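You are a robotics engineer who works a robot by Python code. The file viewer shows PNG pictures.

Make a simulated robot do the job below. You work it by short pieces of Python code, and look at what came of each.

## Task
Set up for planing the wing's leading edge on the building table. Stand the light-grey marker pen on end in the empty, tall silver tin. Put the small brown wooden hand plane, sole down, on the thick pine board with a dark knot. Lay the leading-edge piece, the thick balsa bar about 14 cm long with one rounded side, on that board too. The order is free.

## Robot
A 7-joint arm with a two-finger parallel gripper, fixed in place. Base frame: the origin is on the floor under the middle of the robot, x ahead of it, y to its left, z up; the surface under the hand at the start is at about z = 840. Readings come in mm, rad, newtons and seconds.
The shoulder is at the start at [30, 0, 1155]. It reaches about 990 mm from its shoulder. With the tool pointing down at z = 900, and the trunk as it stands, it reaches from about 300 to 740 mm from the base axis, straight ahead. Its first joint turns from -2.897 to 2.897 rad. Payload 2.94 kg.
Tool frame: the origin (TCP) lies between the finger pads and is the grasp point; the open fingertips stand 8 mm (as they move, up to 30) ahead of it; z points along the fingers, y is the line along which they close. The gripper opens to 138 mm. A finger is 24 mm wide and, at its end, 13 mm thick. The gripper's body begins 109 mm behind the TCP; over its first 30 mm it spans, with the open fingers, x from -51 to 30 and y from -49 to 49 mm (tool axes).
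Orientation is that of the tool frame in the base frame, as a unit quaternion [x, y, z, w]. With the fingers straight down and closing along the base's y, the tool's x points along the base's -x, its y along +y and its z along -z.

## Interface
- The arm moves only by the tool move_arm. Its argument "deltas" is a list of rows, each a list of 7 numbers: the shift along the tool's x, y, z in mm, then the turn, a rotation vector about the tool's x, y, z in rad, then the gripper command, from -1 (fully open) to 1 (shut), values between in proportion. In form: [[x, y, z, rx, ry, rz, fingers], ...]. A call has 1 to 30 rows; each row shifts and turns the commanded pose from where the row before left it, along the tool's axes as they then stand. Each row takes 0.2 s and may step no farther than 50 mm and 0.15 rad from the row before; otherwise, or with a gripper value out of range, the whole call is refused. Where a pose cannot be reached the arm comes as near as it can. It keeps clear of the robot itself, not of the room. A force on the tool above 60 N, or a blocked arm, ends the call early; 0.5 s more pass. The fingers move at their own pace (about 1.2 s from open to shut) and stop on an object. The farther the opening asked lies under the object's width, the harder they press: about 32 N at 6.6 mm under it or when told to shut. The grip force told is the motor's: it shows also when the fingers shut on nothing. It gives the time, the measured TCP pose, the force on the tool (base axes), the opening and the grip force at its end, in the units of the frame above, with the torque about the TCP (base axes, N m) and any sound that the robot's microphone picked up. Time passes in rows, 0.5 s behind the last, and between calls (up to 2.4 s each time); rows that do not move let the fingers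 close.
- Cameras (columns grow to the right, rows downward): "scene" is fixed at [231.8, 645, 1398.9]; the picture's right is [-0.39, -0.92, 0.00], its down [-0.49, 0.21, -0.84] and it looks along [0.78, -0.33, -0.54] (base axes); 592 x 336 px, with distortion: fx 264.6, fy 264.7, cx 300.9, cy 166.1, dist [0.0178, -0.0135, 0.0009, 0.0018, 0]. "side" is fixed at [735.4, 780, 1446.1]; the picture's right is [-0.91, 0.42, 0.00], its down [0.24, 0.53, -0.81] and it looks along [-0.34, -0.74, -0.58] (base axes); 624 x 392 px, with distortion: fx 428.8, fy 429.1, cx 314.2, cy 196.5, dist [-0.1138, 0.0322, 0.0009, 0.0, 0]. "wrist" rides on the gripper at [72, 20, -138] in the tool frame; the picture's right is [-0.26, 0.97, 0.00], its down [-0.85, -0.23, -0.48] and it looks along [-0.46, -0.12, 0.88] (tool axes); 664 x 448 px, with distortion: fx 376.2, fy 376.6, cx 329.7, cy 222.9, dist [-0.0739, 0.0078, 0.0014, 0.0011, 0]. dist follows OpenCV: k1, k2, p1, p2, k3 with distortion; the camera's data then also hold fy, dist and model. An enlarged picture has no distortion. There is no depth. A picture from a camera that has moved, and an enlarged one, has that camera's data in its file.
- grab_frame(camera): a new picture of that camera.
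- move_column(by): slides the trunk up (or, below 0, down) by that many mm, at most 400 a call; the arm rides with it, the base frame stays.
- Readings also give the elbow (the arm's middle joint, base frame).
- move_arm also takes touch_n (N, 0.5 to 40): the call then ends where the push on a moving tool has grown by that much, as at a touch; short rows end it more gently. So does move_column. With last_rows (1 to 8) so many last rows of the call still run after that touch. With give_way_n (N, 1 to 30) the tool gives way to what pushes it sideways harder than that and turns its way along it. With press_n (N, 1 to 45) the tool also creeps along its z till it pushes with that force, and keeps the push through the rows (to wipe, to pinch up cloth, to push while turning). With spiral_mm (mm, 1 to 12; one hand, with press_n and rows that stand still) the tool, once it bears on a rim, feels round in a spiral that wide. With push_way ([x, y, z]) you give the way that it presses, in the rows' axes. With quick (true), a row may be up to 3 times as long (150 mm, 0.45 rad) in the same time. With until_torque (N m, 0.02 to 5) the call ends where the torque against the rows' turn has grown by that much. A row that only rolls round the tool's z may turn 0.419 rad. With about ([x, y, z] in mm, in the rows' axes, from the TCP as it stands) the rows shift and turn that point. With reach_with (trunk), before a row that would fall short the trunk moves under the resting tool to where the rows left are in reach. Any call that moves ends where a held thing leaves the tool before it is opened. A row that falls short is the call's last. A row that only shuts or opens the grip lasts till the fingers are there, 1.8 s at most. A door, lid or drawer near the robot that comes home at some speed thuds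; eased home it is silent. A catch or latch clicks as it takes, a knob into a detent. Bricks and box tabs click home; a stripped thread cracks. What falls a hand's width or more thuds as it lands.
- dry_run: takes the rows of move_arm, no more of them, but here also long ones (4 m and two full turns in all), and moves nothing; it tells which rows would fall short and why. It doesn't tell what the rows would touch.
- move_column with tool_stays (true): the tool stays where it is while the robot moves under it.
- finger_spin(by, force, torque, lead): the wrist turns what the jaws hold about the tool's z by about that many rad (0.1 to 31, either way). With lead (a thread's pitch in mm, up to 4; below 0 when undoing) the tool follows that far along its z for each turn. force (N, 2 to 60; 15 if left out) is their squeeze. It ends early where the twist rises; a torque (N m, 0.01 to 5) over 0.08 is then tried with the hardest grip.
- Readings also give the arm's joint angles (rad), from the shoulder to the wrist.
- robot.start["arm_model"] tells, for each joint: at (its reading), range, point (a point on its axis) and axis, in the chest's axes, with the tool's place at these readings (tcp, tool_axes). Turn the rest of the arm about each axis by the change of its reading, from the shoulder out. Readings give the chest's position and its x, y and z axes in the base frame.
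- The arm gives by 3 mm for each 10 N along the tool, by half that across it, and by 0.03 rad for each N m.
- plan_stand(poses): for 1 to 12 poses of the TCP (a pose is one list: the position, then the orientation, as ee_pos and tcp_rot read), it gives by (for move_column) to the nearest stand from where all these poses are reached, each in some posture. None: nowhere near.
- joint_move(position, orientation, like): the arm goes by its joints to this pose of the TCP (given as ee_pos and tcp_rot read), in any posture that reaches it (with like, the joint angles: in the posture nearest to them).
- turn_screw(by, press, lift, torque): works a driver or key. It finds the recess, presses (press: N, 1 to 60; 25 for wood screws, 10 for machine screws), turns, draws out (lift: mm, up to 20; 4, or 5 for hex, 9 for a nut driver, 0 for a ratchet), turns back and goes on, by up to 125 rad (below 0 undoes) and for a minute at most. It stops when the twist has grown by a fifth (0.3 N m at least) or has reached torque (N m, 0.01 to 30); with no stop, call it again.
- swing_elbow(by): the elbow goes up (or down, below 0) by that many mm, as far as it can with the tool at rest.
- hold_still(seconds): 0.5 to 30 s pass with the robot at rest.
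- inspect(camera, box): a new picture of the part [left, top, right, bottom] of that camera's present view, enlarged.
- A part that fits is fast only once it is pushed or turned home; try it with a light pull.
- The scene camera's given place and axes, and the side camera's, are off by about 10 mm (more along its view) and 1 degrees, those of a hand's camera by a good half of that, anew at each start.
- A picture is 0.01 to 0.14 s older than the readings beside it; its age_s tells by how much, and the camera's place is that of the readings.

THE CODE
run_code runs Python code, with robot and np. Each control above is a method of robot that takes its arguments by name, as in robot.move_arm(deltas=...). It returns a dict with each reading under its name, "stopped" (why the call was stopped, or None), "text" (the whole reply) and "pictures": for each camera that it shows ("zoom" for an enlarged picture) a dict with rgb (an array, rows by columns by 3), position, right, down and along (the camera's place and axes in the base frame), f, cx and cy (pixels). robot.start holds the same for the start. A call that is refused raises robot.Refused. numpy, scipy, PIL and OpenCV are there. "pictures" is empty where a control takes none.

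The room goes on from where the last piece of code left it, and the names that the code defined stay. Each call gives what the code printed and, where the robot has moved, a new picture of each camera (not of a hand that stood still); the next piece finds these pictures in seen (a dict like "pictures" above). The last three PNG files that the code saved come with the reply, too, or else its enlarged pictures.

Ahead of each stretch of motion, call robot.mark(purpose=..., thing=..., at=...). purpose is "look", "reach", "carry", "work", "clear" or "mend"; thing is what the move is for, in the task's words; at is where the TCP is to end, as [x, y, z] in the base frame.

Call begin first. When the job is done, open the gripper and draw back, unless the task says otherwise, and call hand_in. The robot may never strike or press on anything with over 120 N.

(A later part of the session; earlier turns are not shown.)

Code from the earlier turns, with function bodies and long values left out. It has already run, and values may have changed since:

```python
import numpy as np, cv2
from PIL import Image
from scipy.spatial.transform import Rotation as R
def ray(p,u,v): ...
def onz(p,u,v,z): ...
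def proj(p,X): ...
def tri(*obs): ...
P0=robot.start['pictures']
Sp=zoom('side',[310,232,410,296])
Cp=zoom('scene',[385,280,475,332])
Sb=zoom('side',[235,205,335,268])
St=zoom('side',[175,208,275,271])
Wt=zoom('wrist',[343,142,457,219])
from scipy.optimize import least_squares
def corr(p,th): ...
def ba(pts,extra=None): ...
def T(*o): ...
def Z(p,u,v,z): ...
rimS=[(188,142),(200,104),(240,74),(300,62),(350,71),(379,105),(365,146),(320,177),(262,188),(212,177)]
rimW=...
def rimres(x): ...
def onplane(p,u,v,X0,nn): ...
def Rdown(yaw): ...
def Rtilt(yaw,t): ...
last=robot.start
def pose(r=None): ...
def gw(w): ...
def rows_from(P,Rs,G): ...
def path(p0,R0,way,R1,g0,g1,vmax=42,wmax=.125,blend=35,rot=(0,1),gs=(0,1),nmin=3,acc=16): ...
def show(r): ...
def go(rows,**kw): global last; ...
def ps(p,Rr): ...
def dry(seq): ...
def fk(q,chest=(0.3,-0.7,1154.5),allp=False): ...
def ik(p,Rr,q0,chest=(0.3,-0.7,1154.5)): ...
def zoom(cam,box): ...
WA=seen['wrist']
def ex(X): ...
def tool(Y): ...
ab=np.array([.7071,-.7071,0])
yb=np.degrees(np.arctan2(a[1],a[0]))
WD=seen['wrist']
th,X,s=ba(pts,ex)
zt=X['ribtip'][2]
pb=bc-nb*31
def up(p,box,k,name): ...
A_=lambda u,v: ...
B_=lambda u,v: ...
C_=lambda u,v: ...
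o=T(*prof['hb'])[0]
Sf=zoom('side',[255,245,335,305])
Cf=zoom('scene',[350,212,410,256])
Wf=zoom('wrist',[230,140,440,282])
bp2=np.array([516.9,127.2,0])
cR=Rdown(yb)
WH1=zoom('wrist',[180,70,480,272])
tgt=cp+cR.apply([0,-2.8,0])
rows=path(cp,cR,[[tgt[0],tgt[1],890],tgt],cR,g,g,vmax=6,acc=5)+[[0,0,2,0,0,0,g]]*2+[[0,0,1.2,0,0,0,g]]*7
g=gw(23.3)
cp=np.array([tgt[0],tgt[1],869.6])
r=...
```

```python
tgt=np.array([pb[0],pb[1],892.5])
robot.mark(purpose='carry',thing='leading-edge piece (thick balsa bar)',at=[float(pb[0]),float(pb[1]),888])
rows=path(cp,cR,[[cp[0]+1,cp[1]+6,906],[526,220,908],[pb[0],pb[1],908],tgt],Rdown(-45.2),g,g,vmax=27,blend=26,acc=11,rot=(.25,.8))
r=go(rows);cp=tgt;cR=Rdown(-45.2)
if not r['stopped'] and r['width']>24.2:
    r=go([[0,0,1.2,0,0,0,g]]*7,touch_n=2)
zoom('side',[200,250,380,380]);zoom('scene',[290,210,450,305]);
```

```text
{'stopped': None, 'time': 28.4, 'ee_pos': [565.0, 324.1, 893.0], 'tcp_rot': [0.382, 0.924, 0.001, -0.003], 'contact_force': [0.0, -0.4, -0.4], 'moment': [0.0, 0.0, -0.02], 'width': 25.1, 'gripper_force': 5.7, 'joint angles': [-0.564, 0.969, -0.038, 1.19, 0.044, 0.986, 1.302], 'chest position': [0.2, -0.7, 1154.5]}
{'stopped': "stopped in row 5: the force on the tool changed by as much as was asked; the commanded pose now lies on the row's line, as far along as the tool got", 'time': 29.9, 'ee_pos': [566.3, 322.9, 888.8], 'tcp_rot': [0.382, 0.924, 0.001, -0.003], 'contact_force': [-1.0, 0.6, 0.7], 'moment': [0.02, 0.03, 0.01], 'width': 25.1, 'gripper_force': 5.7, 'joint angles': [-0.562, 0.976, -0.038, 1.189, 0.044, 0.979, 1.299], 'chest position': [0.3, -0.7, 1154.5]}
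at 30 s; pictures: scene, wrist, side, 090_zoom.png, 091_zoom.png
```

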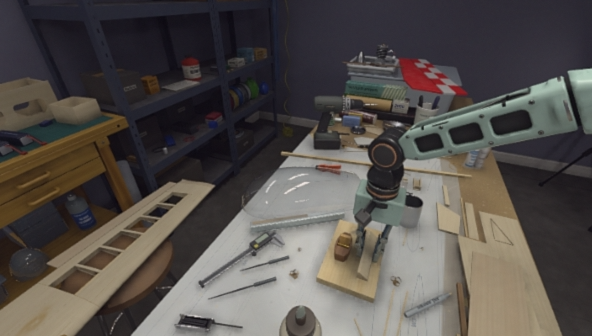

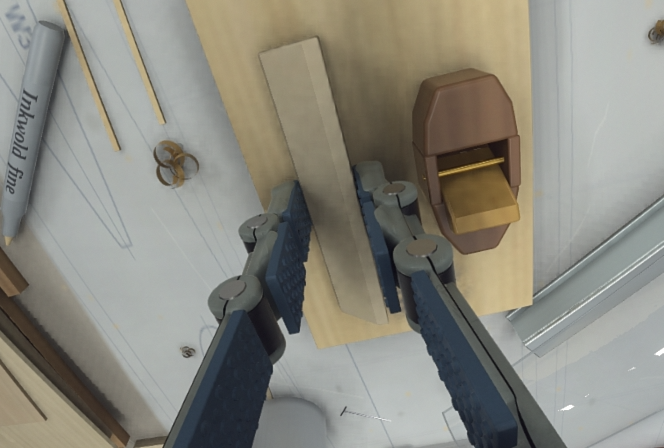

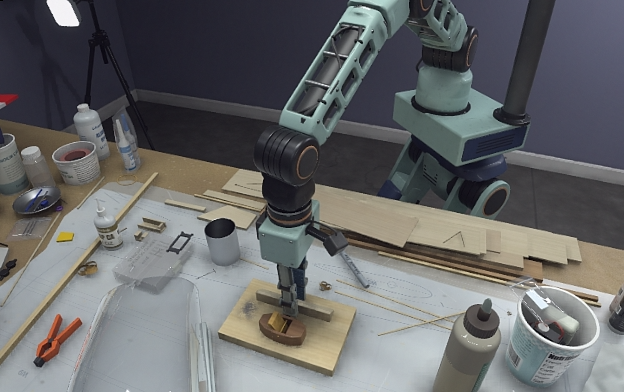

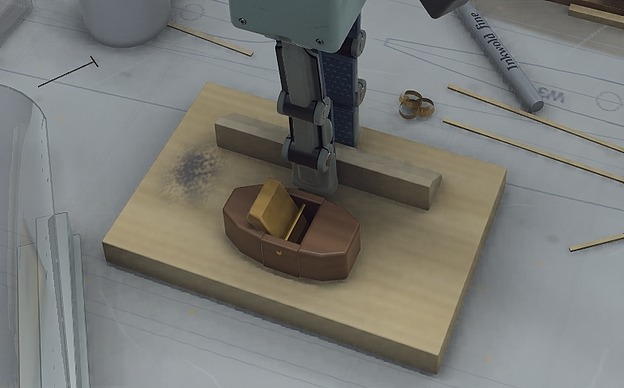

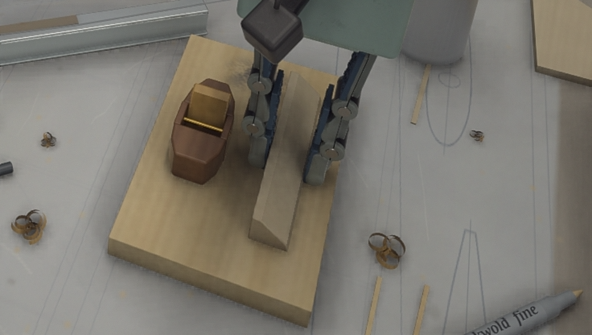

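```python
WK=seen['wrist'];WK['cam']='wrist'
s=least_squares(rimres,[620,170,920,30]);print('tin',s.x,np.abs(s.fun).max());tin=s.x
rimA=[(349,417),(360,396),(395,381),(425,387),(439,404),(428,426),(395,437),(362,433)]
rimD=[(507,340),(530,305),(575,290),(605,298),(617,322),(602,356),(565,378),(535,381)]
def rimres2(x):
    r=[]
    for p,L in((St,rimS),(Wt,rimW),(WA,rimA),(WD,rimD)):
        for u,v in L: r.append(np.linalg.norm(onz(corr(p,th),u,v,x[2])[:2]-x[:2])-x[3])
    return r
s=least_squares(rimres2,tin);print('tin',s.x,np.abs(s.fun).max());tin=s.x
print(X['pentip'],X['penend'],T((Cp,386,111),(Sp,197,117)))
cp=np.array([pb[0],pb[1],888.6])
al=35;Rp=Rtilt(-90.2,al)
hov=np.array([424,222.5,905])
rows=path(cp,cR,[[cp[0],cp[1],960],[424,222.5,950],hov],Rp,gw(34),gw(34),blend=34,rot=(.14,.88),vmax=36,acc=14)
print(len(rows),robot.dry_run(deltas=rows)['text'])
Rr=Rtilt(-20,al-90)
print(dry([([565,322,950],cR),(hov,Rp),([424,222.5,872],Rp),([424,222.5,920],Rp),([622,140,1045],Rr),([622,140,945],Rr)]))
WK1=zoom('wrist',[0,0,200,270])
```

```text
tin [641.738 132.738 916.053  29.745] 1.0917376635086526
tin [641.682 132.687 915.99   29.66 ] 2.975586781553762
[423.706 197.369 846.454] [424.344 325.582 846.125] (array([423.5, 220.3, 844.6]), [0.2, 0.2])
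14 every row is in reach
every row is in reach
at 30 s; pictures: scene, wrist, side, 095_zoom.png
```

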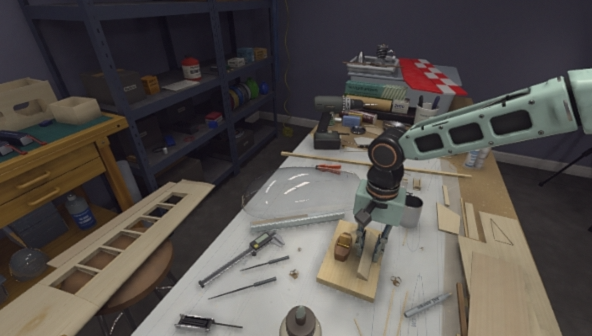

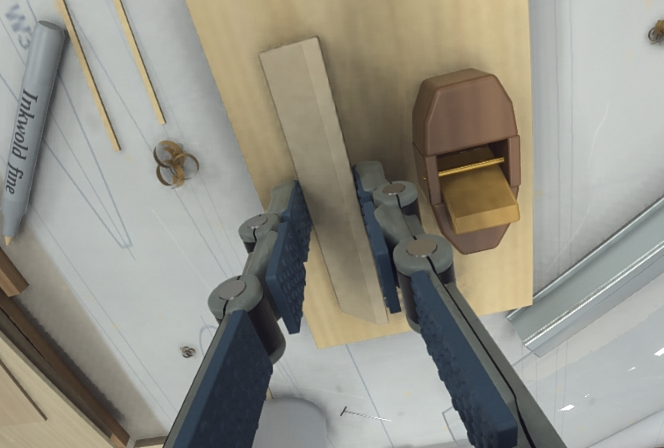

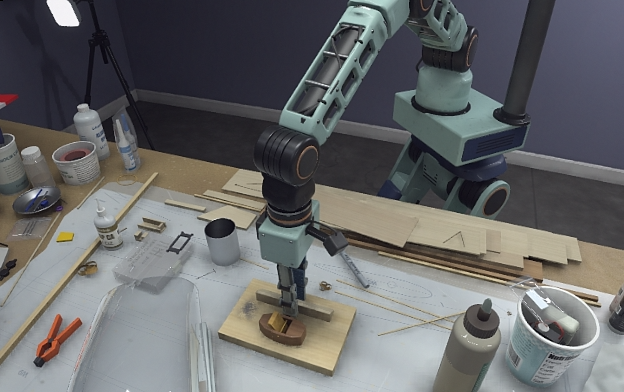

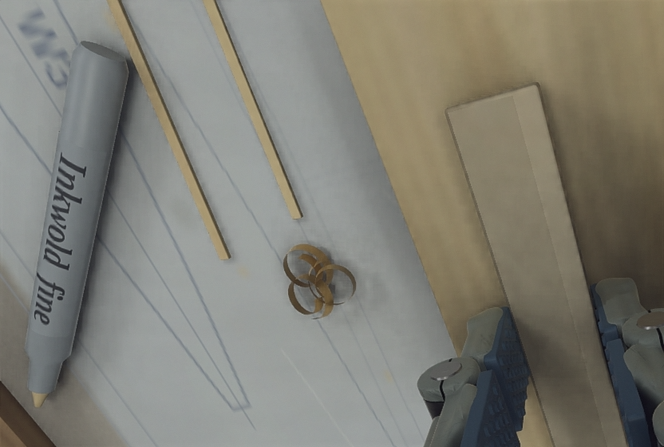

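```python
robot.mark(purpose='clear',thing='leading-edge piece (thick balsa bar)',at=[float(pb[0]),float(pb[1]),889])
go([[0,0,0,0,0,0,gw(35)]])
hov=np.array([424,224.5,902])
robot.mark(purpose='reach',thing='light-grey marker pen',at=[424,224.5,872])
rows=path(cp,cR,[[cp[0],cp[1],960],[424,224.5,945],hov],Rp,gw(35),gw(29),blend=32,rot=(.16,.9),gs=(.3,.7),vmax=36,acc=14)
r=go(rows);cp=hov.copy();cR=Rp
WL1=zoom('wrist',[170,30,500,253])
Cl=zoom('scene',[380,270,490,333])
Sl=zoom('side',[295,222,405,292])
```

```text
{'stopped': None, 'time': 30.4, 'ee_pos': [566.3, 322.8, 888.7], 'tcp_rot': [0.382, 0.924, 0.001, -0.003], 'contact_force': [-0.3, -0.1, -0.4], 'moment': [-0.02, -0.03, 0.03], 'width': 34.6, 'gripper_force': 0.0, 'joint angles': [-0.562, 0.976, -0.038, 1.189, 0.044, 0.979, 1.299], 'chest position': [0.3, -0.7, 1154.5]}
{'stopped': None, 'time': 33.5, 'ee_pos': [425.9, 224.9, 902.5], 'tcp_rot': [0.673, 0.675, 0.213, -0.214], 'contact_force': [0.2, 0.6, 0.0], 'moment': [-0.01, -0.04, 0.0], 'width': 31.0, 'gripper_force': 0.1, 'joint angles': [0.105, 0.625, 0.318, 2.133, 0.972, 0.517, 0.833], 'chest position': [0.4, -0.7, 1154.5]}
at 34 s; pictures: scene, wrist, side, 099_zoom.png, 100_zoom.png, 101_zoom.png
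```

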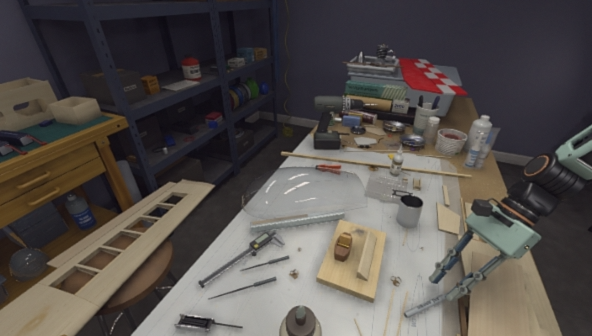

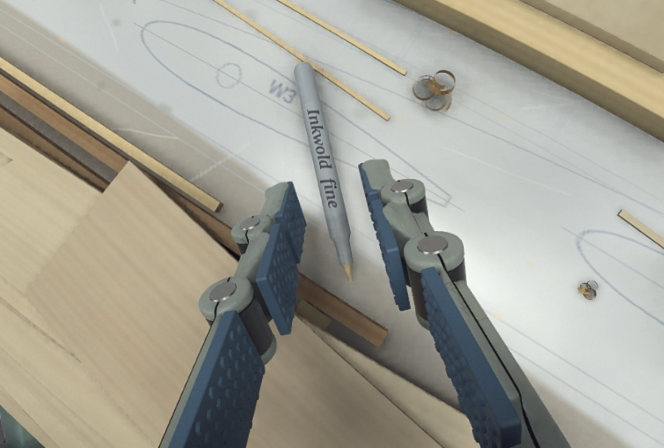

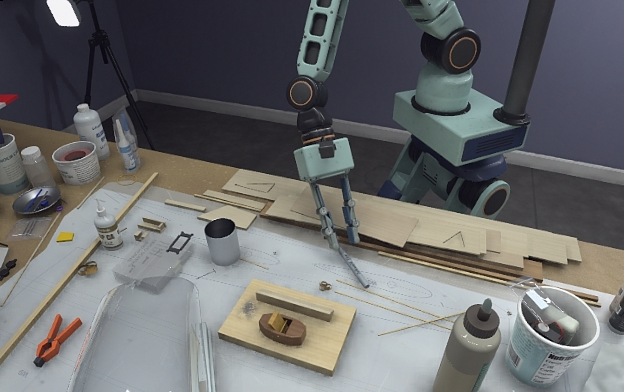

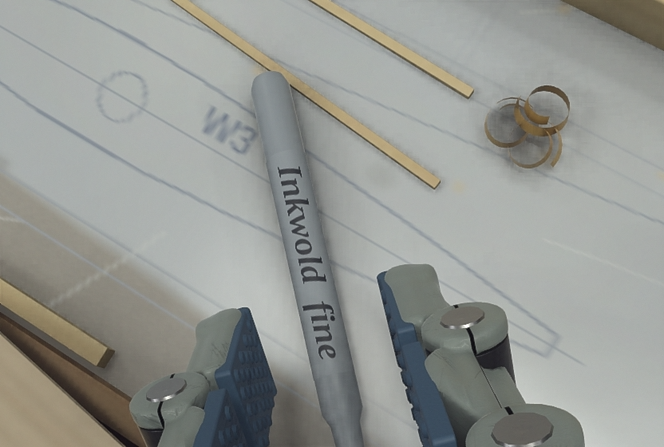

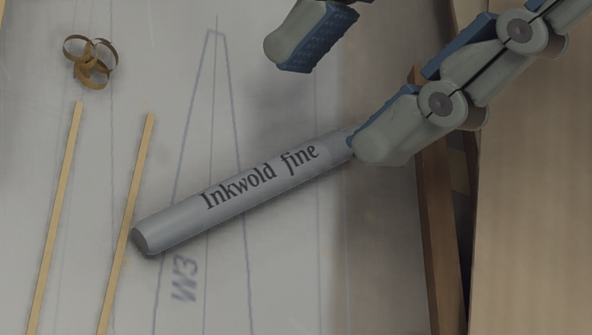

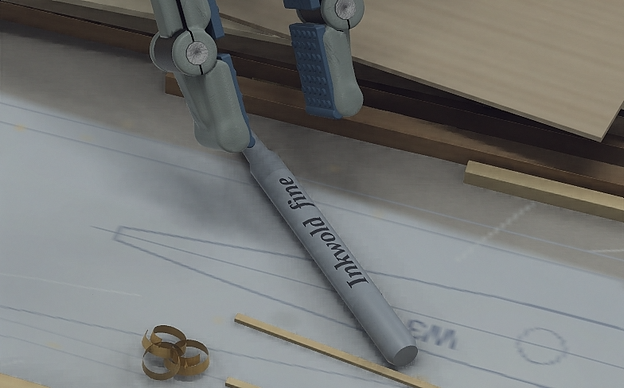

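```python
WL=seen['wrist'];WL['cam']='wrist'
for u,v in [(253,90),(289,82),(314,405),(360,396),(326,425),(360,418),(270,71)]: print(Z(WL1,u,v,847.5))
print(Z(WL,350,280,847),Z(WL1,472,94,842),X['s1'],Z(WL1,438,184,842),X['s2'])
print(T((WL,350,280),(Sp,165,70),(Cp,438,83),(WK1,37,406)))
p,Rc=pose()
print(tool(T((WL1,247,308),(Sl,339,119))[0]),tool(T((WL1,378,275),(Cl,278,69))[0]))
```

```text
[416.9 324.  847.5]
[427.9 323.2 847.5]
[414.3 227.9 847.5]
[427.5 227.4 847.5]
[416.4 221.6 847.5]
[426.2 221.4 847.5]
[423.1 328.3 847.5]
[421.4 199.6 847. ] [479.  306.8 842. ] [481.405 307.025 841.51 ] [463.1 283.1 842. ] [465.425 282.904 841.236]
(array([422.9, 199. , 848.2]), [1.5, 1.6, 0.5, 0.4])
[ 10.1 -16.5  29. ] [11.2 16.1 27.7]
at 34 s; pictures: none, as the robot has not moved
```

```python
g=gw(29)
tgt=np.array([420.5,225.7,878]);Rp=Rtilt(-90.6,al)
robot.mark(purpose='reach',thing='light-grey marker pen',at=[421.5,225.7,871.5])
def wrow(d,g,Rr=None): return [*map(float,(Rr or cR).inv().apply(d)),0,0,0,float(g)]
rows=path(cp,cR,[[tgt[0],tgt[1],888],tgt],Rp,g,g,vmax=6,acc=5);cR=Rp
nr=len(rows)
rows+=[wrow([0,0,-2],g)]*2+[wrow([0,0,-1.2],g)]*5
r=go(rows,touch_n=2.5);print(nr)
WM1=zoom('wrist',[220,110,440,258])
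Sm=zoom('side',[295,222,405,292])
```

```text
{'stopped': "stopped in row 13: the force on the tool changed by as much as was asked; the commanded pose now lies on the row's line, as far along as the tool got", 'time': 36.7, 'ee_pos': [420.4, 226.7, 870.3], 'tcp_rot': [0.676, 0.672, 0.213, -0.212], 'contact_force': [-0.1, 0.3, -0.1], 'moment': [0.0, 0.0, 0.0], 'width': 28.1, 'gripper_force': 0.1, 'joint angles': [0.138, 0.71, 0.361, 2.142, 1.042, 0.433, 0.728], 'chest position': [0.3, -0.7, 1154.5]}
7
at 37 s; pictures: scene, wrist, side, 104_zoom.png, 105_zoom.png
```

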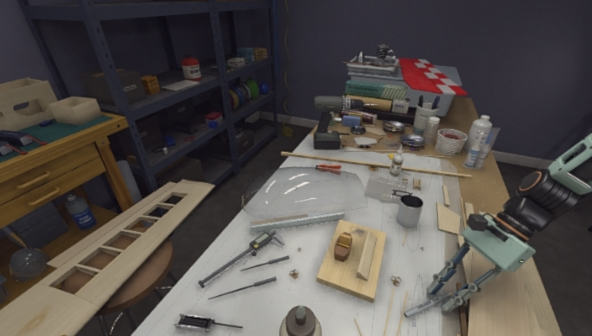

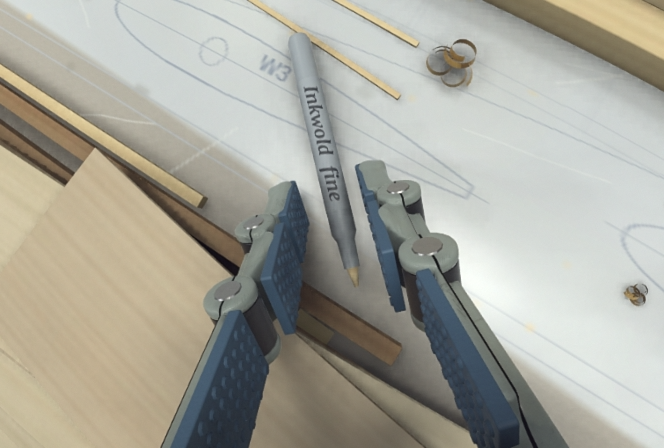

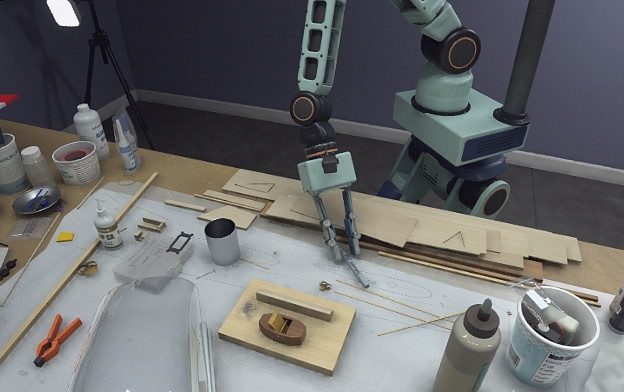

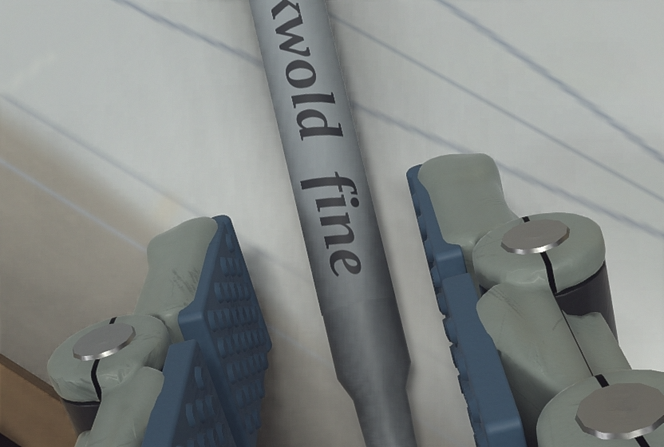

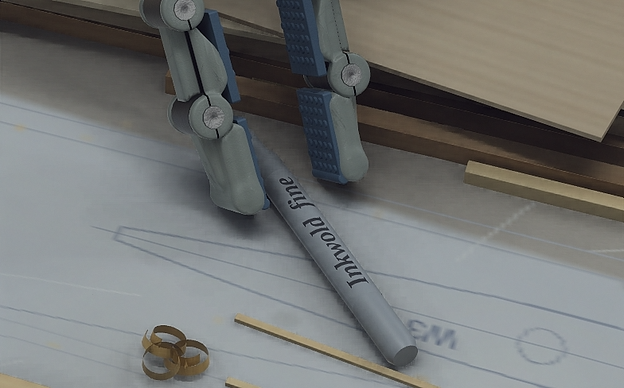

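```python
g=gw(8)
r=go([wrow([0.5,0,.4],gw(20)),[0,0,0,0,0,0,g]])
cp=np.array([tgt[0]+.5,tgt[1],870.7])
if r['width']>10 and r['gripper_force']>8:
    robot.mark(purpose='carry',thing='light-grey marker pen',at=[622,140,944])
    r=go([wrow([0,0,d],g) for d in (4,9,9)]);cp[2]+=22
WN1=zoom('wrist',[130,20,540,296])
Sn=zoom('side',[295,212,405,282])
Cn=zoom('scene',[385,265,495,328])
```

```text
{'stopped': None, 'time': 37.9, 'ee_pos': [420.5, 226.6, 870.3], 'tcp_rot': [0.676, 0.672, 0.213, -0.212], 'contact_force': [0.5, 0.5, 0.4], 'moment': [0.04, 0.01, -0.03], 'width': 11.1, 'gripper_force': 15.8, 'joint angles': [0.138, 0.712, 0.361, 2.142, 1.042, 0.433, 0.728], 'chest position': [0.3, -0.7, 1154.5]}
{'stopped': None, 'time': 39.0, 'ee_pos': [421.6, 226.7, 893.7], 'tcp_rot': [0.676, 0.672, 0.213, -0.212], 'contact_force': [0.2, 0.7, 0.0], 'moment': [0.0, 0.01, -0.01], 'width': 11.1, 'gripper_force': 15.9, 'joint angles': [0.115, 0.644, 0.339, 2.152, 1.009, 0.48, 0.794], 'chest position': [0.4, -0.7, 1154.5]}
at 39 s; pictures: scene, wrist, side, 109_zoom.png, 110_zoom.png, 111_zoom.png
```

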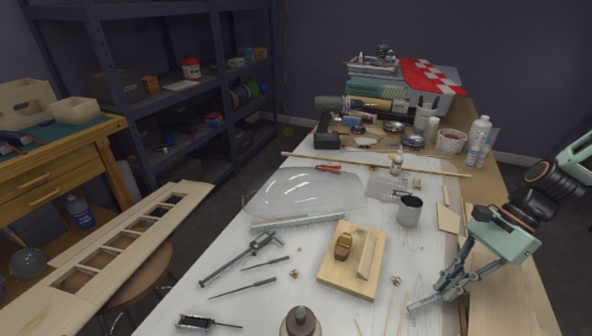

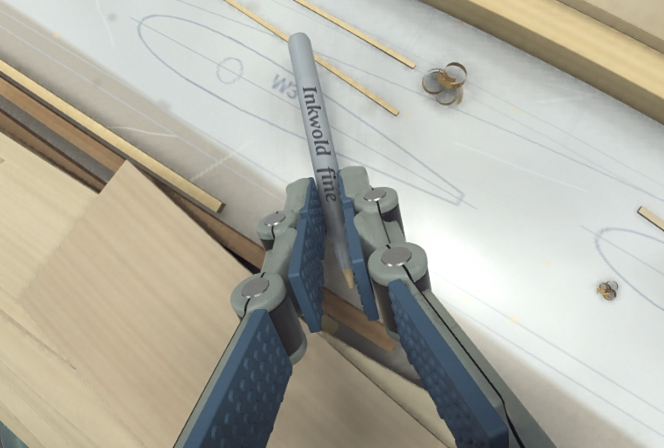

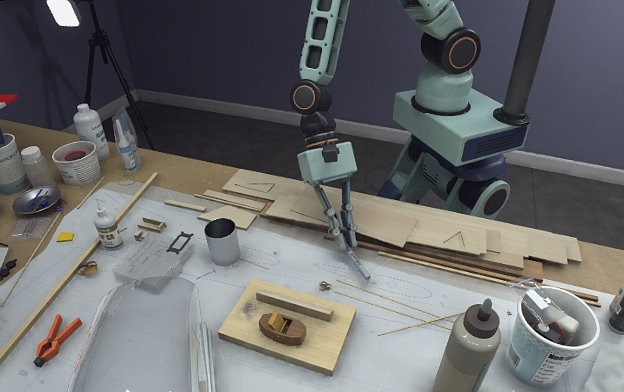

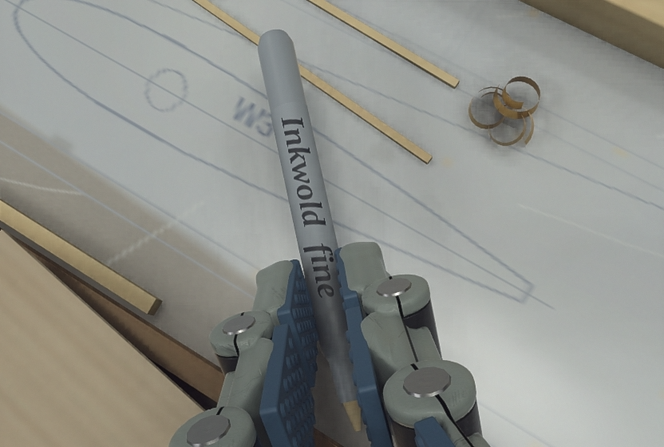

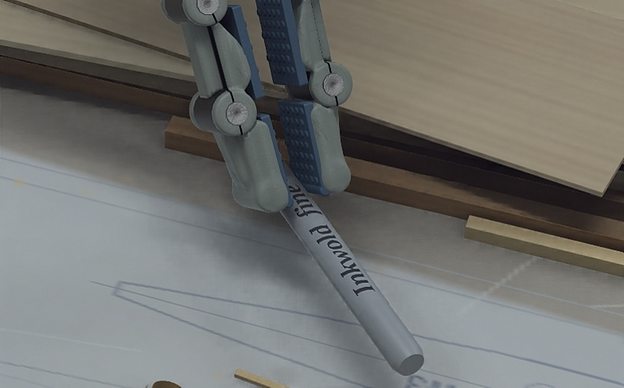

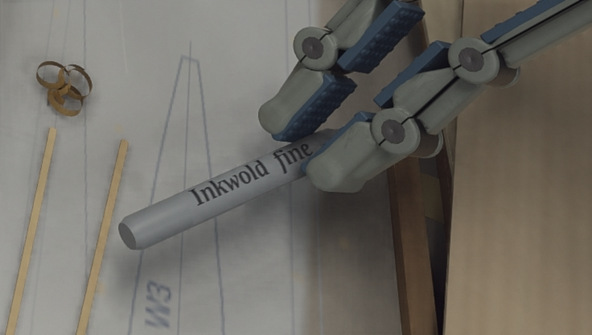

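```python
p,Rc=pose()
B,e=T((Sn,413,364),(Cn,127,236));print(B,e,tool(B))
butt=tool(B);butt[1]=0
Rr=Rtilt(-25,al-90)
h=np.array([np.cos(np.radians(-25)),np.sin(np.radians(-25)),0])
goal=np.array([tin[0],tin[1],940])+3*h
tg=goal-Rr.apply(butt);print(tg)
rows=path(cp,cR,[[440,218,985],[545,175,tg[2]+6],tg],Rr,g,g,blend=60,rot=(.1,.95),vmax=32,wmax=.12,acc=12)
print(len(rows),robot.dry_run(deltas=rows)['text'])
pp,RR=cp.copy(),cR;q=last['joint angles']
for w in rows:
    pp=pp+RR.apply(w[:3]);RR=RR*R.from_rotvec(w[3:6]);q,e=ik(pp,RR,q)
    print(pp.round(),(pp+RR.apply(butt)).round(),(pp+RR.apply([72,20,-138])).round(),q.round(2),round(e,1))
```

```text
[424.  325.6 868.8] [0.1, 0.1] [66.7  1.8 77.1]
[ 621.834  141.941 1038.86 ]
21 every row is in reach
[422. 225. 896.] [423. 324. 871.] [ 441.  205. 1050.] [0.11 0.64 0.34 2.15 1.01 0.48 0.8 ] 0.0
[424. 225. 905.] [425. 324. 880.] [ 443.  204. 1060.] [0.1  0.61 0.32 2.15 0.99 0.51 0.84] 0.0
[427. 223. 921.] [428. 322. 896.] [ 447.  203. 1075.] [0.09 0.57 0.3  2.14 0.95 0.55 0.89] 0.0
[430. 222. 936.] [427. 318. 903.] [ 442.  215. 1093.] [-0.    0.5   0.25  2.13  0.84  0.54  0.99] 0.0
[434. 220. 952.] [428. 313. 910.] [ 438.  228. 1109.] [-0.1   0.43  0.18  2.12  0.7   0.54  1.11] 0.0
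[441. 218. 966.] [432. 306. 916.] [ 435.  239. 1122.] [-0.21  0.39  0.11  2.09  0.55  0.55  1.22] 0.0
[449. 214. 979.] [439. 297. 921.] [ 433.  248. 1132.] [-0.31  0.36  0.05  2.07  0.4   0.56  1.33] 0.0
[459. 210. 991.] [448. 287. 925.] [ 433.  256. 1138.] [-0.4   0.34 -0.02  2.04  0.25  0.57  1.42] 0.0
[ 471.  205. 1001.] [459. 276. 928.] [ 433.  262. 1142.] [-0.49  0.33 -0.08  2.01  0.1   0.58  1.5 ] 0.0
[ 483.  200. 1009.] [472. 263. 930.] [ 435.  267. 1143.] [-0.56  0.33 -0.13  1.98 -0.04  0.59  1.57] 0.0
[ 496.  195. 1017.] [486. 250. 932.] [ 437.  270. 1141.] [-0.64  0.34 -0.18  1.96 -0.17  0.6   1.63] 0.0
[ 510.  189. 1024.] [502. 236. 934.] [ 439.  271. 1138.] [-0.7   0.35 -0.23  1.94 -0.3   0.6   1.68] 0.0
[ 523.  184. 1030.] [518. 222. 936.] [ 442.  271. 1132.] [-0.77  0.37 -0.28  1.93 -0.43  0.6   1.73] 0.0
[ 537.  178. 1036.] [535. 208. 938.] [ 445.  269. 1125.] [-0.83  0.39 -0.34  1.93 -0.56  0.59  1.78] 0.0
[ 551.  172. 1039.] [554. 193. 940.] [ 450.  265. 1115.] [-0.89  0.42 -0.4   1.93 -0.69  0.57  1.84] 0.0
[ 566.  166. 1042.] [573. 178. 941.] [ 456.  258. 1104.] [-0.95  0.45 -0.46  1.94 -0.82  0.55  1.9 ] 0.0
[ 581.  160. 1042.] [593. 164. 941.] [ 462.  251. 1090.] [-1.02  0.5  -0.54  1.95 -0.97  0.52  1.98] 0.0
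[ 595.  153. 1041.] [613. 149. 941.] [ 469.  241. 1074.] [-1.08  0.56 -0.62  1.96 -1.12  0.48  2.09] 0.0
[ 610.  147. 1040.] [633. 136. 941.] [ 479.  230. 1060.] [-1.13  0.63 -0.7   1.97 -1.28  0.44  2.21] 0.0
[ 619.  143. 1039.] [641. 133. 940.] [ 487.  227. 1059.] [-1.11  0.64 -0.7   1.95 -1.27  0.42  2.2 ] 0.0
[ 622.  142. 1039.] [644. 131. 940.] [ 490.  225. 1059.] [-1.1   0.65 -0.7   1.94 -1.27  0.42  2.19] 0.0
at 39 s; pictures: scene, wrist, side
```

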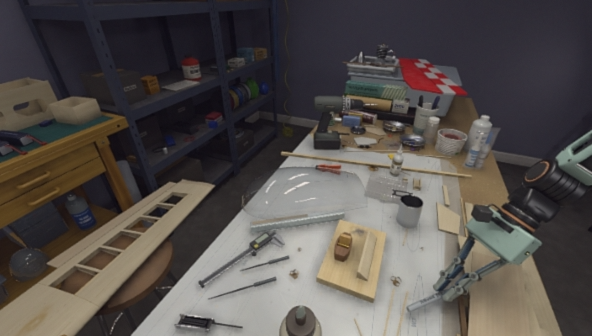

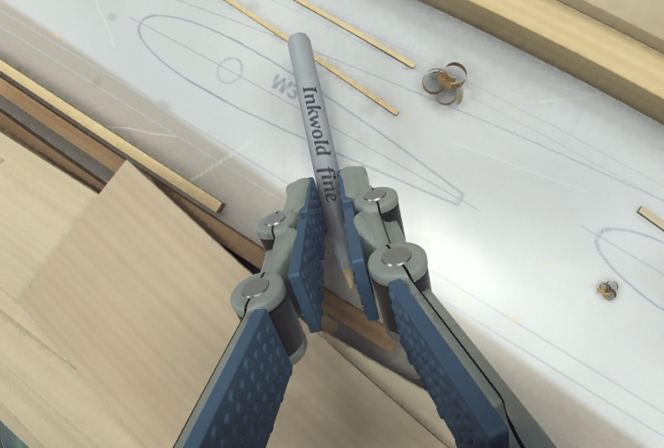

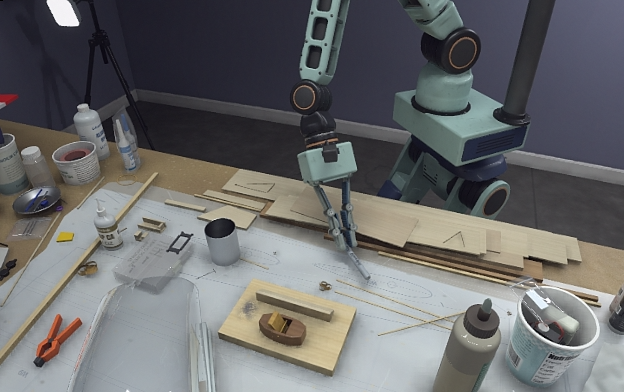

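```python
Rr=Rtilt(-45,al-90);h=ab.copy()
goal=np.array([tin[0],tin[1],940])+3*h
tg=goal-Rr.apply(butt)
rows=path(cp,cR,[[440,218,985],[545,178,tg[2]+6],tg],Rr,g,g,blend=60,rot=(.1,.95),vmax=32,wmax=.12,acc=12)
d=robot.dry_run(deltas=rows+[wrow([0,0,-48],g,Rr)]*2)['text'];print(tg,len(rows),d)
pp,RR=cp.copy(),cR;zs=[]
for w in rows:
    pp=pp+RR.apply(w[:3]);RR=RR*R.from_rotvec(w[3:6]);zs.append((pp+RR.apply(butt)).round())
print(np.array(zs).T)
if d.startswith('every row is in reach') and min(z[2] for z in zs[-6:])>934:
    robot.mark(purpose='carry',thing='light-grey marker pen',at=[float(tg[0]),float(tg[1]),943])
    r=go(rows);cp=tg.copy();cR=Rr
    So=zoom('side',[130,130,330,275]);Co=zoom('scene',[350,130,520,235])
```

```text
[ 626.197  148.172 1038.86 ] 20 every row is in reach
[[423. 425. 428. 429. 431. 437. 446. 457. 470. 484. 499. 516. 533. 552.
  571. 591. 611. 631. 641. 644.]
 [324. 323. 322. 318. 312. 304. 294. 282. 270. 256. 242. 227. 212. 196.
  181. 165. 150. 135. 132. 131.]
 [871. 881. 897. 904. 911. 917. 922. 925. 928. 930. 932. 935. 937. 939.
  940. 941. 940. 941. 940. 940.]]
{'stopped': None, 'time': 43.4, 'ee_pos': [626.5, 149.7, 1038.8], 'tcp_rot': [0.337, 0.82, -0.175, 0.428], 'contact_force': [0.0, 1.1, -0.1], 'moment': [0.0, 0.0, 0.01], 'width': 11.1, 'gripper_force': 15.4, 'joint angles': [-0.965, 0.752, -0.501, 1.634, -0.876, 0.834, 2.012], 'chest position': [0.4, -0.7, 1154.5]}
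at 43 s; pictures: scene, wrist, side, 117_zoom.png, 118_zoom.png
```

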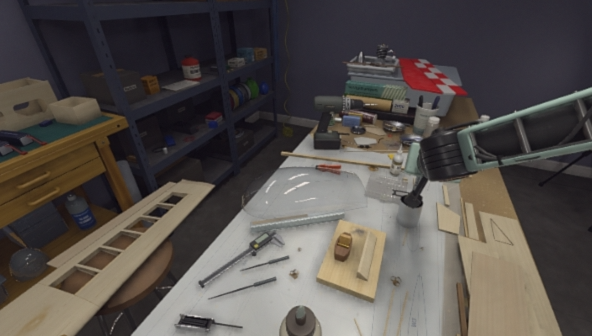

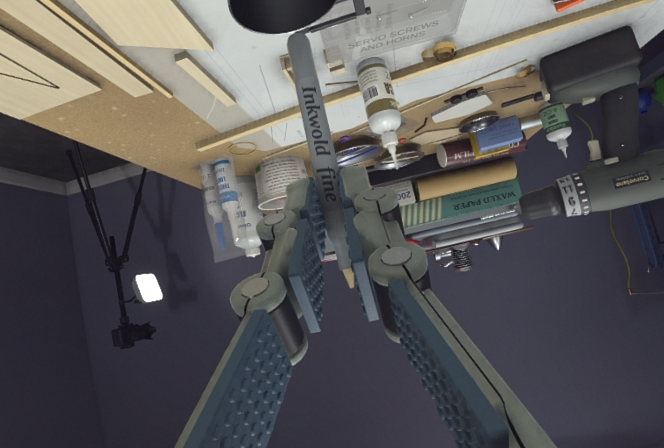

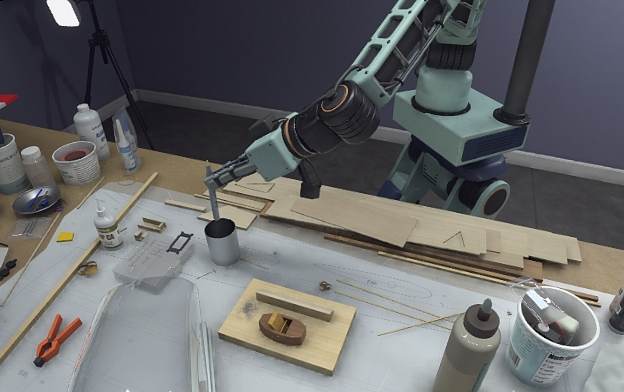

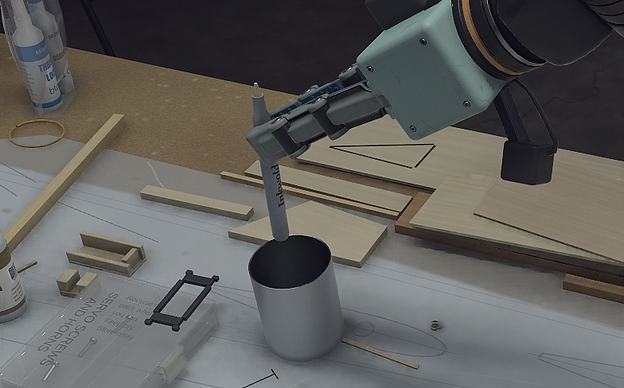

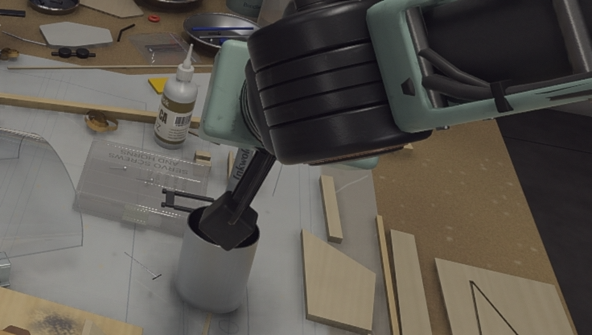

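```python
WO=seen['wrist'];WO['cam']='wrist'
p,Rc=pose();Bp=p+Rc.apply(butt)
e1=proj(corr(So,th),Bp)[0];print(Bp,e1)
rimO=[(229,2),(240,19),(280,31),(315,23),(334,3)]
rr=[np.linalg.norm(Z(WO,u,v,916)[:2]-tin[:2]) for u,v in rimO];print(rr)
print(T((So,281,237),(WO,298,38)),T((So,255,82),(WO,353,288)))
if np.linalg.norm(e1-[281,237])<8 and max(abs(np.array(rr)-29.7))<6:
    t2=cp-[0,0,86]
    r=go(path(cp,cR,[cp-[0,0,40],t2],cR,g,g,vmax=18,acc=8));cp=t2
    if not r['stopped']:
        r=go([wrow([0,0,-2],g)]*3+[wrow([0,0,-1.2],g)]*8,touch_n=1.8)
    Sq=zoom('side',[165,170,295,270])
```

```text
[644.43  132.199 939.979] [280.534 236.19 ]
[np.float64(28.290506523063748), np.float64(27.359503183434867), np.float64(27.730928570151157), np.float64(30.67318195130811), np.float64(29.67599243485116)]
(array([644.4, 133.2, 940.2]), [0.2, 0.2]) (array([ 643.5,  133. , 1068.2]), [0.5, 0.5])
{'stopped': None, 'time': 45.5, 'ee_pos': [624.7, 147.5, 952.0], 'tcp_rot': [0.339, 0.819, -0.176, 0.428], 'contact_force': [0.5, -0.1, 0.0], 'moment': [0.04, -0.02, 0.05], 'width': 11.1, 'gripper_force': 16.3, 'joint angles': [-0.976, 0.929, -0.517, 1.637, -0.897, 0.726, 2.169], 'chest position': [0.3, -0.7, 1154.5]}
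{'stopped': "stopped in row 7: the force on the tool changed by as much as was asked; the commanded pose now lies on the row's line, as far along as the tool got", 'time': 47.5, 'ee_pos': [628.4, 149.5, 945.7], 'tcp_rot': [0.339, 0.819, -0.176, 0.428], 'contact_force': [0.4, 0.6, 0.9], 'moment': [-0.02, -0.03, 0.01], 'width': 11.1, 'gripper_force': 15.4, 'joint angles': [-0.974, 0.944, -0.518, 1.63, -0.895, 0.719, 2.178], 'chest position': [0.2, -0.7, 1154.5]}
at 47 s; pictures: scene, wrist, side, 122_zoom.png
```

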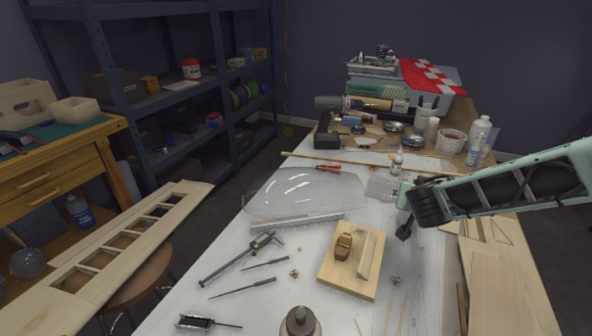

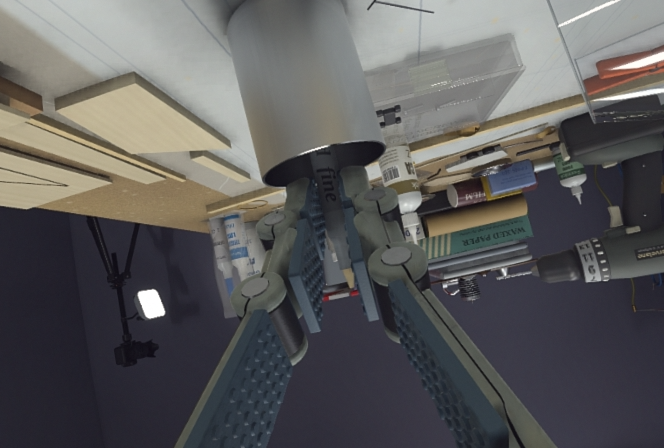

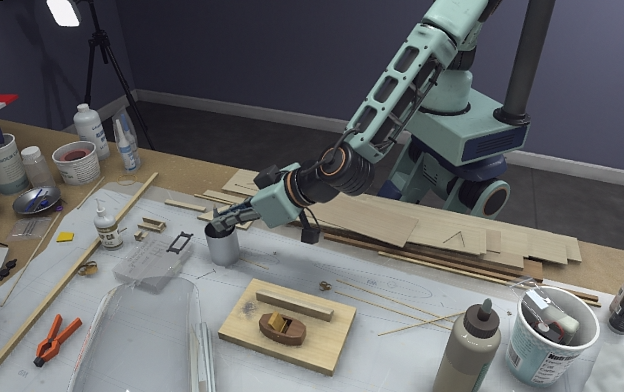

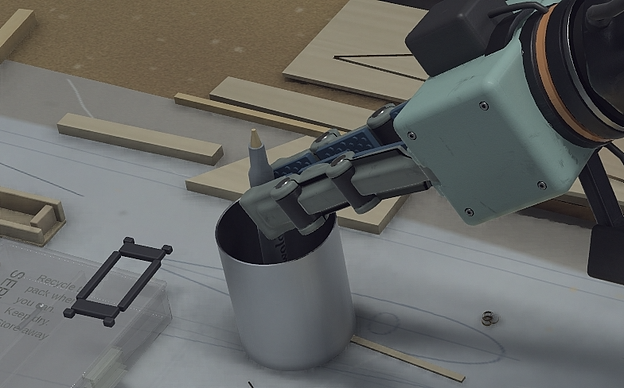

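```python
cp=np.array([cp[0],cp[1],945.7])
back=cp+cR.apply([0,0,-70])+[0,0,6];end=back+cR.apply([0,0,-30])+[0,0,70]
robot.mark(purpose='clear',thing='light-grey marker pen',at=list(map(float,end)))
rows=[[0,0,0,0,0,0,gw(17)],[0,0,0,0,0,0,gw(32)]]+path(cp,cR,[back,end],cR,gw(32),gw(70),vmax=28,acc=11,gs=(.3,1))
d=robot.dry_run(deltas=rows)['text'];print(end,d)
if d.startswith('every row'):
    r=go(rows)
    Sr=zoom('side',[165,190,295,275]);Sr2=zoom('side',[200,265,380,380]);Cr=zoom('scene',[300,170,460,305])
```

```text
[ 568.274  206.094 1079.058] every row is in reach
{'stopped': None, 'time': 50.7, 'ee_pos': [569.3, 206.8, 1078.4], 'tcp_rot': [0.339, 0.82, -0.174, 0.427], 'contact_force': [-0.5, 0.0, 0.3], 'moment': [0.02, 0.0, -0.02], 'width': 70.7, 'gripper_force': 0.0, 'joint angles': [-1.117, 0.663, -0.492, 1.648, -0.819, 0.997, 2.011], 'chest position': [0.2, -0.8, 1154.5]}
at 51 s; pictures: scene, wrist, side, 126_zoom.png, 127_zoom.png, 128_zoom.png
```

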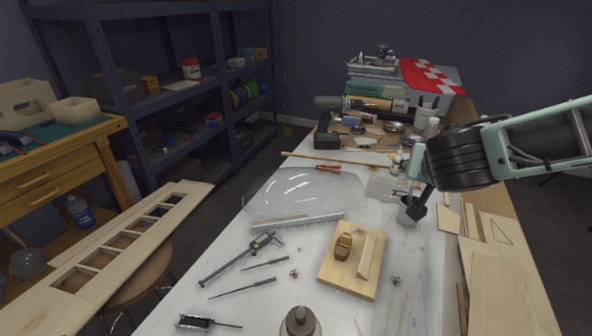

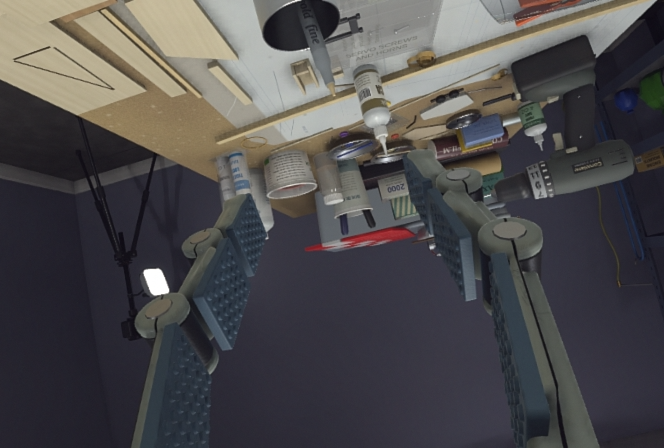

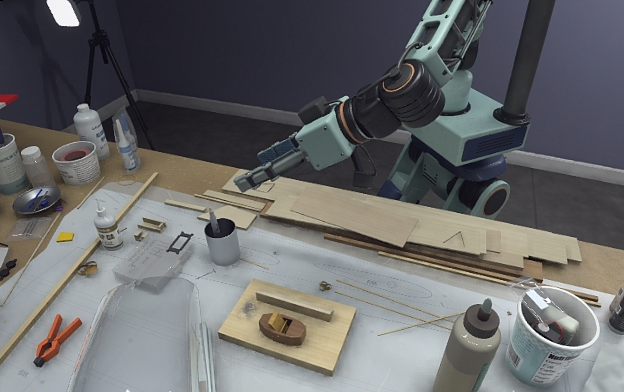

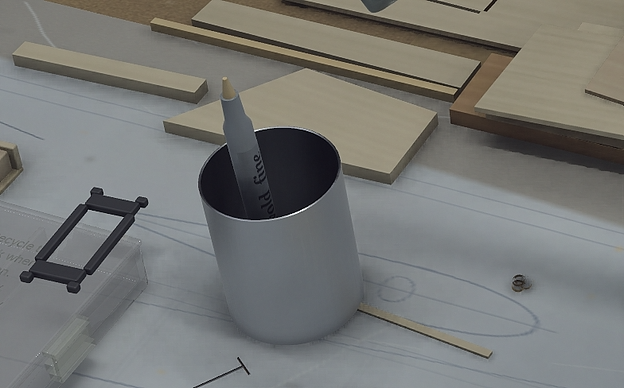

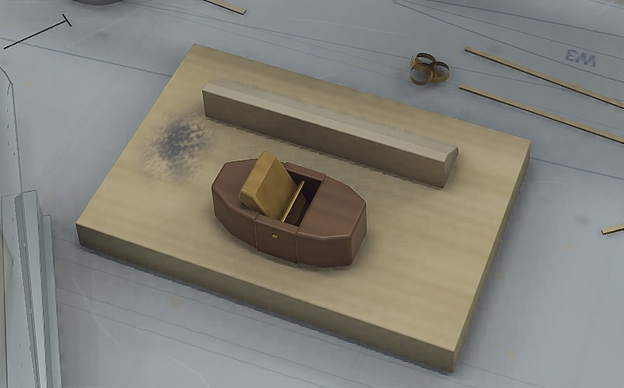

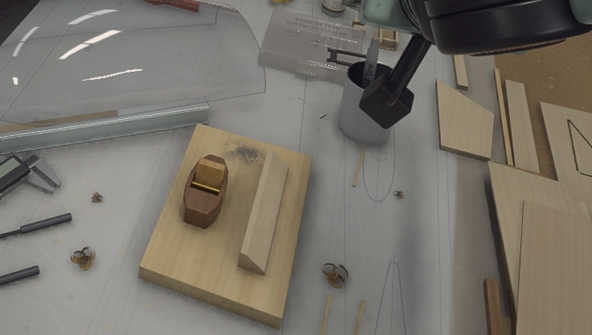

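```python
WZ=seen['wrist'];WZ['cam']='wrist'
print('pen tip',T((Sr,224,77),(WZ,335,96)))
now=robot.grab_frame(camera='side')['pictures']['side']['rgb'].astype(float);old=P0['side']['rgb'].astype(float)
now*=np.median(old[250:])/np.median(now[250:])
df=np.abs(cv2.GaussianBlur(now,(3,3),0)-cv2.GaussianBlur(old,(3,3),0)).max(2)
Image.fromarray(np.clip(df*4,0,255).astype('uint8')).resize((1248,784)).save('diff.png')
```

```text
pen tip (array([653.5, 139.4, 975.3]), [0.2, 0.2])
at 51 s; pictures: diff.png
```

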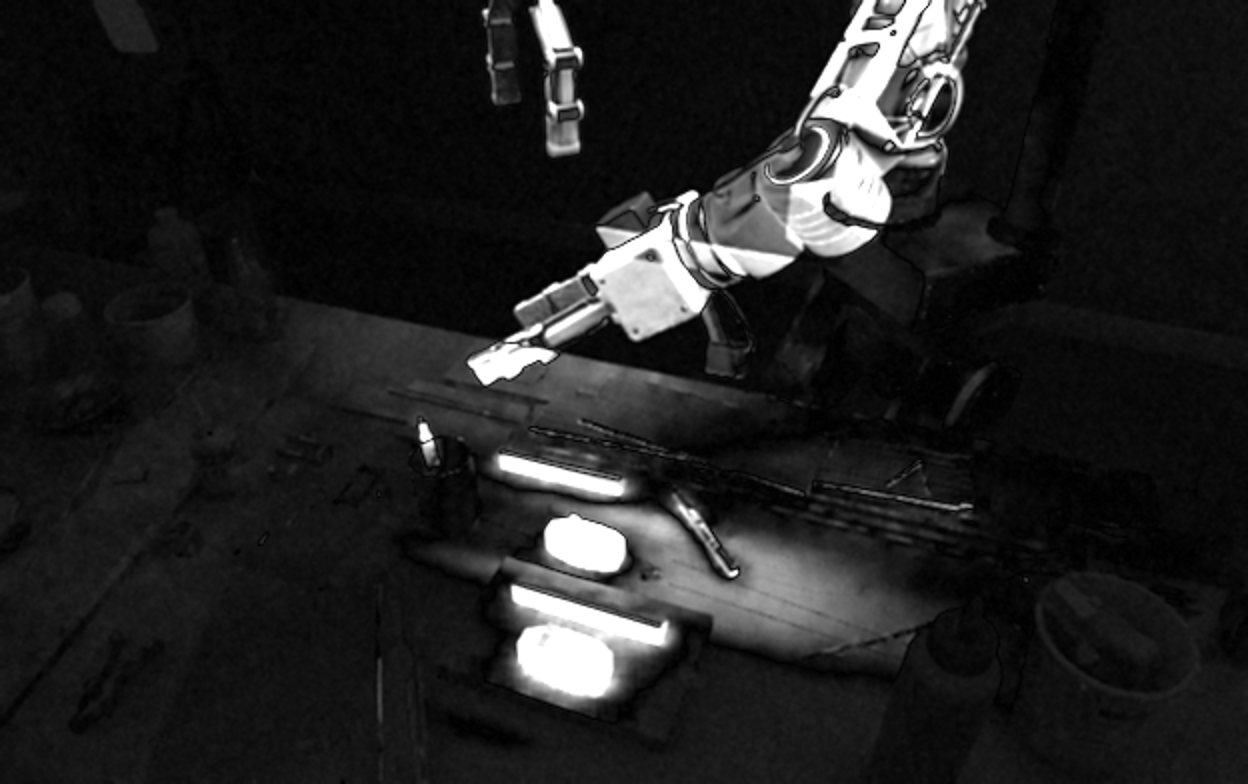

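```python
Sb4=zoom('side',[235,205,335,268]);Sr3=zoom('side',[165,190,295,275])
Image.fromarray(np.vstack([Sb['rgb'],Sb4['rgb']])).save('a.png');Image.fromarray(np.vstack([Sr['rgb'],Sr3['rgb']])).save('b.png')
nw=robot.grab_frame(camera='side')['pictures']['side']['rgb']
Image.fromarray(np.vstack([P0['side']['rgb'][170:300,230:590],nw[170:300,230:590]])).resize((1080,780),Image.BICUBIC).save('c.png')
```

```text
at 51 s; pictures: a.png, b.png, c.png
```

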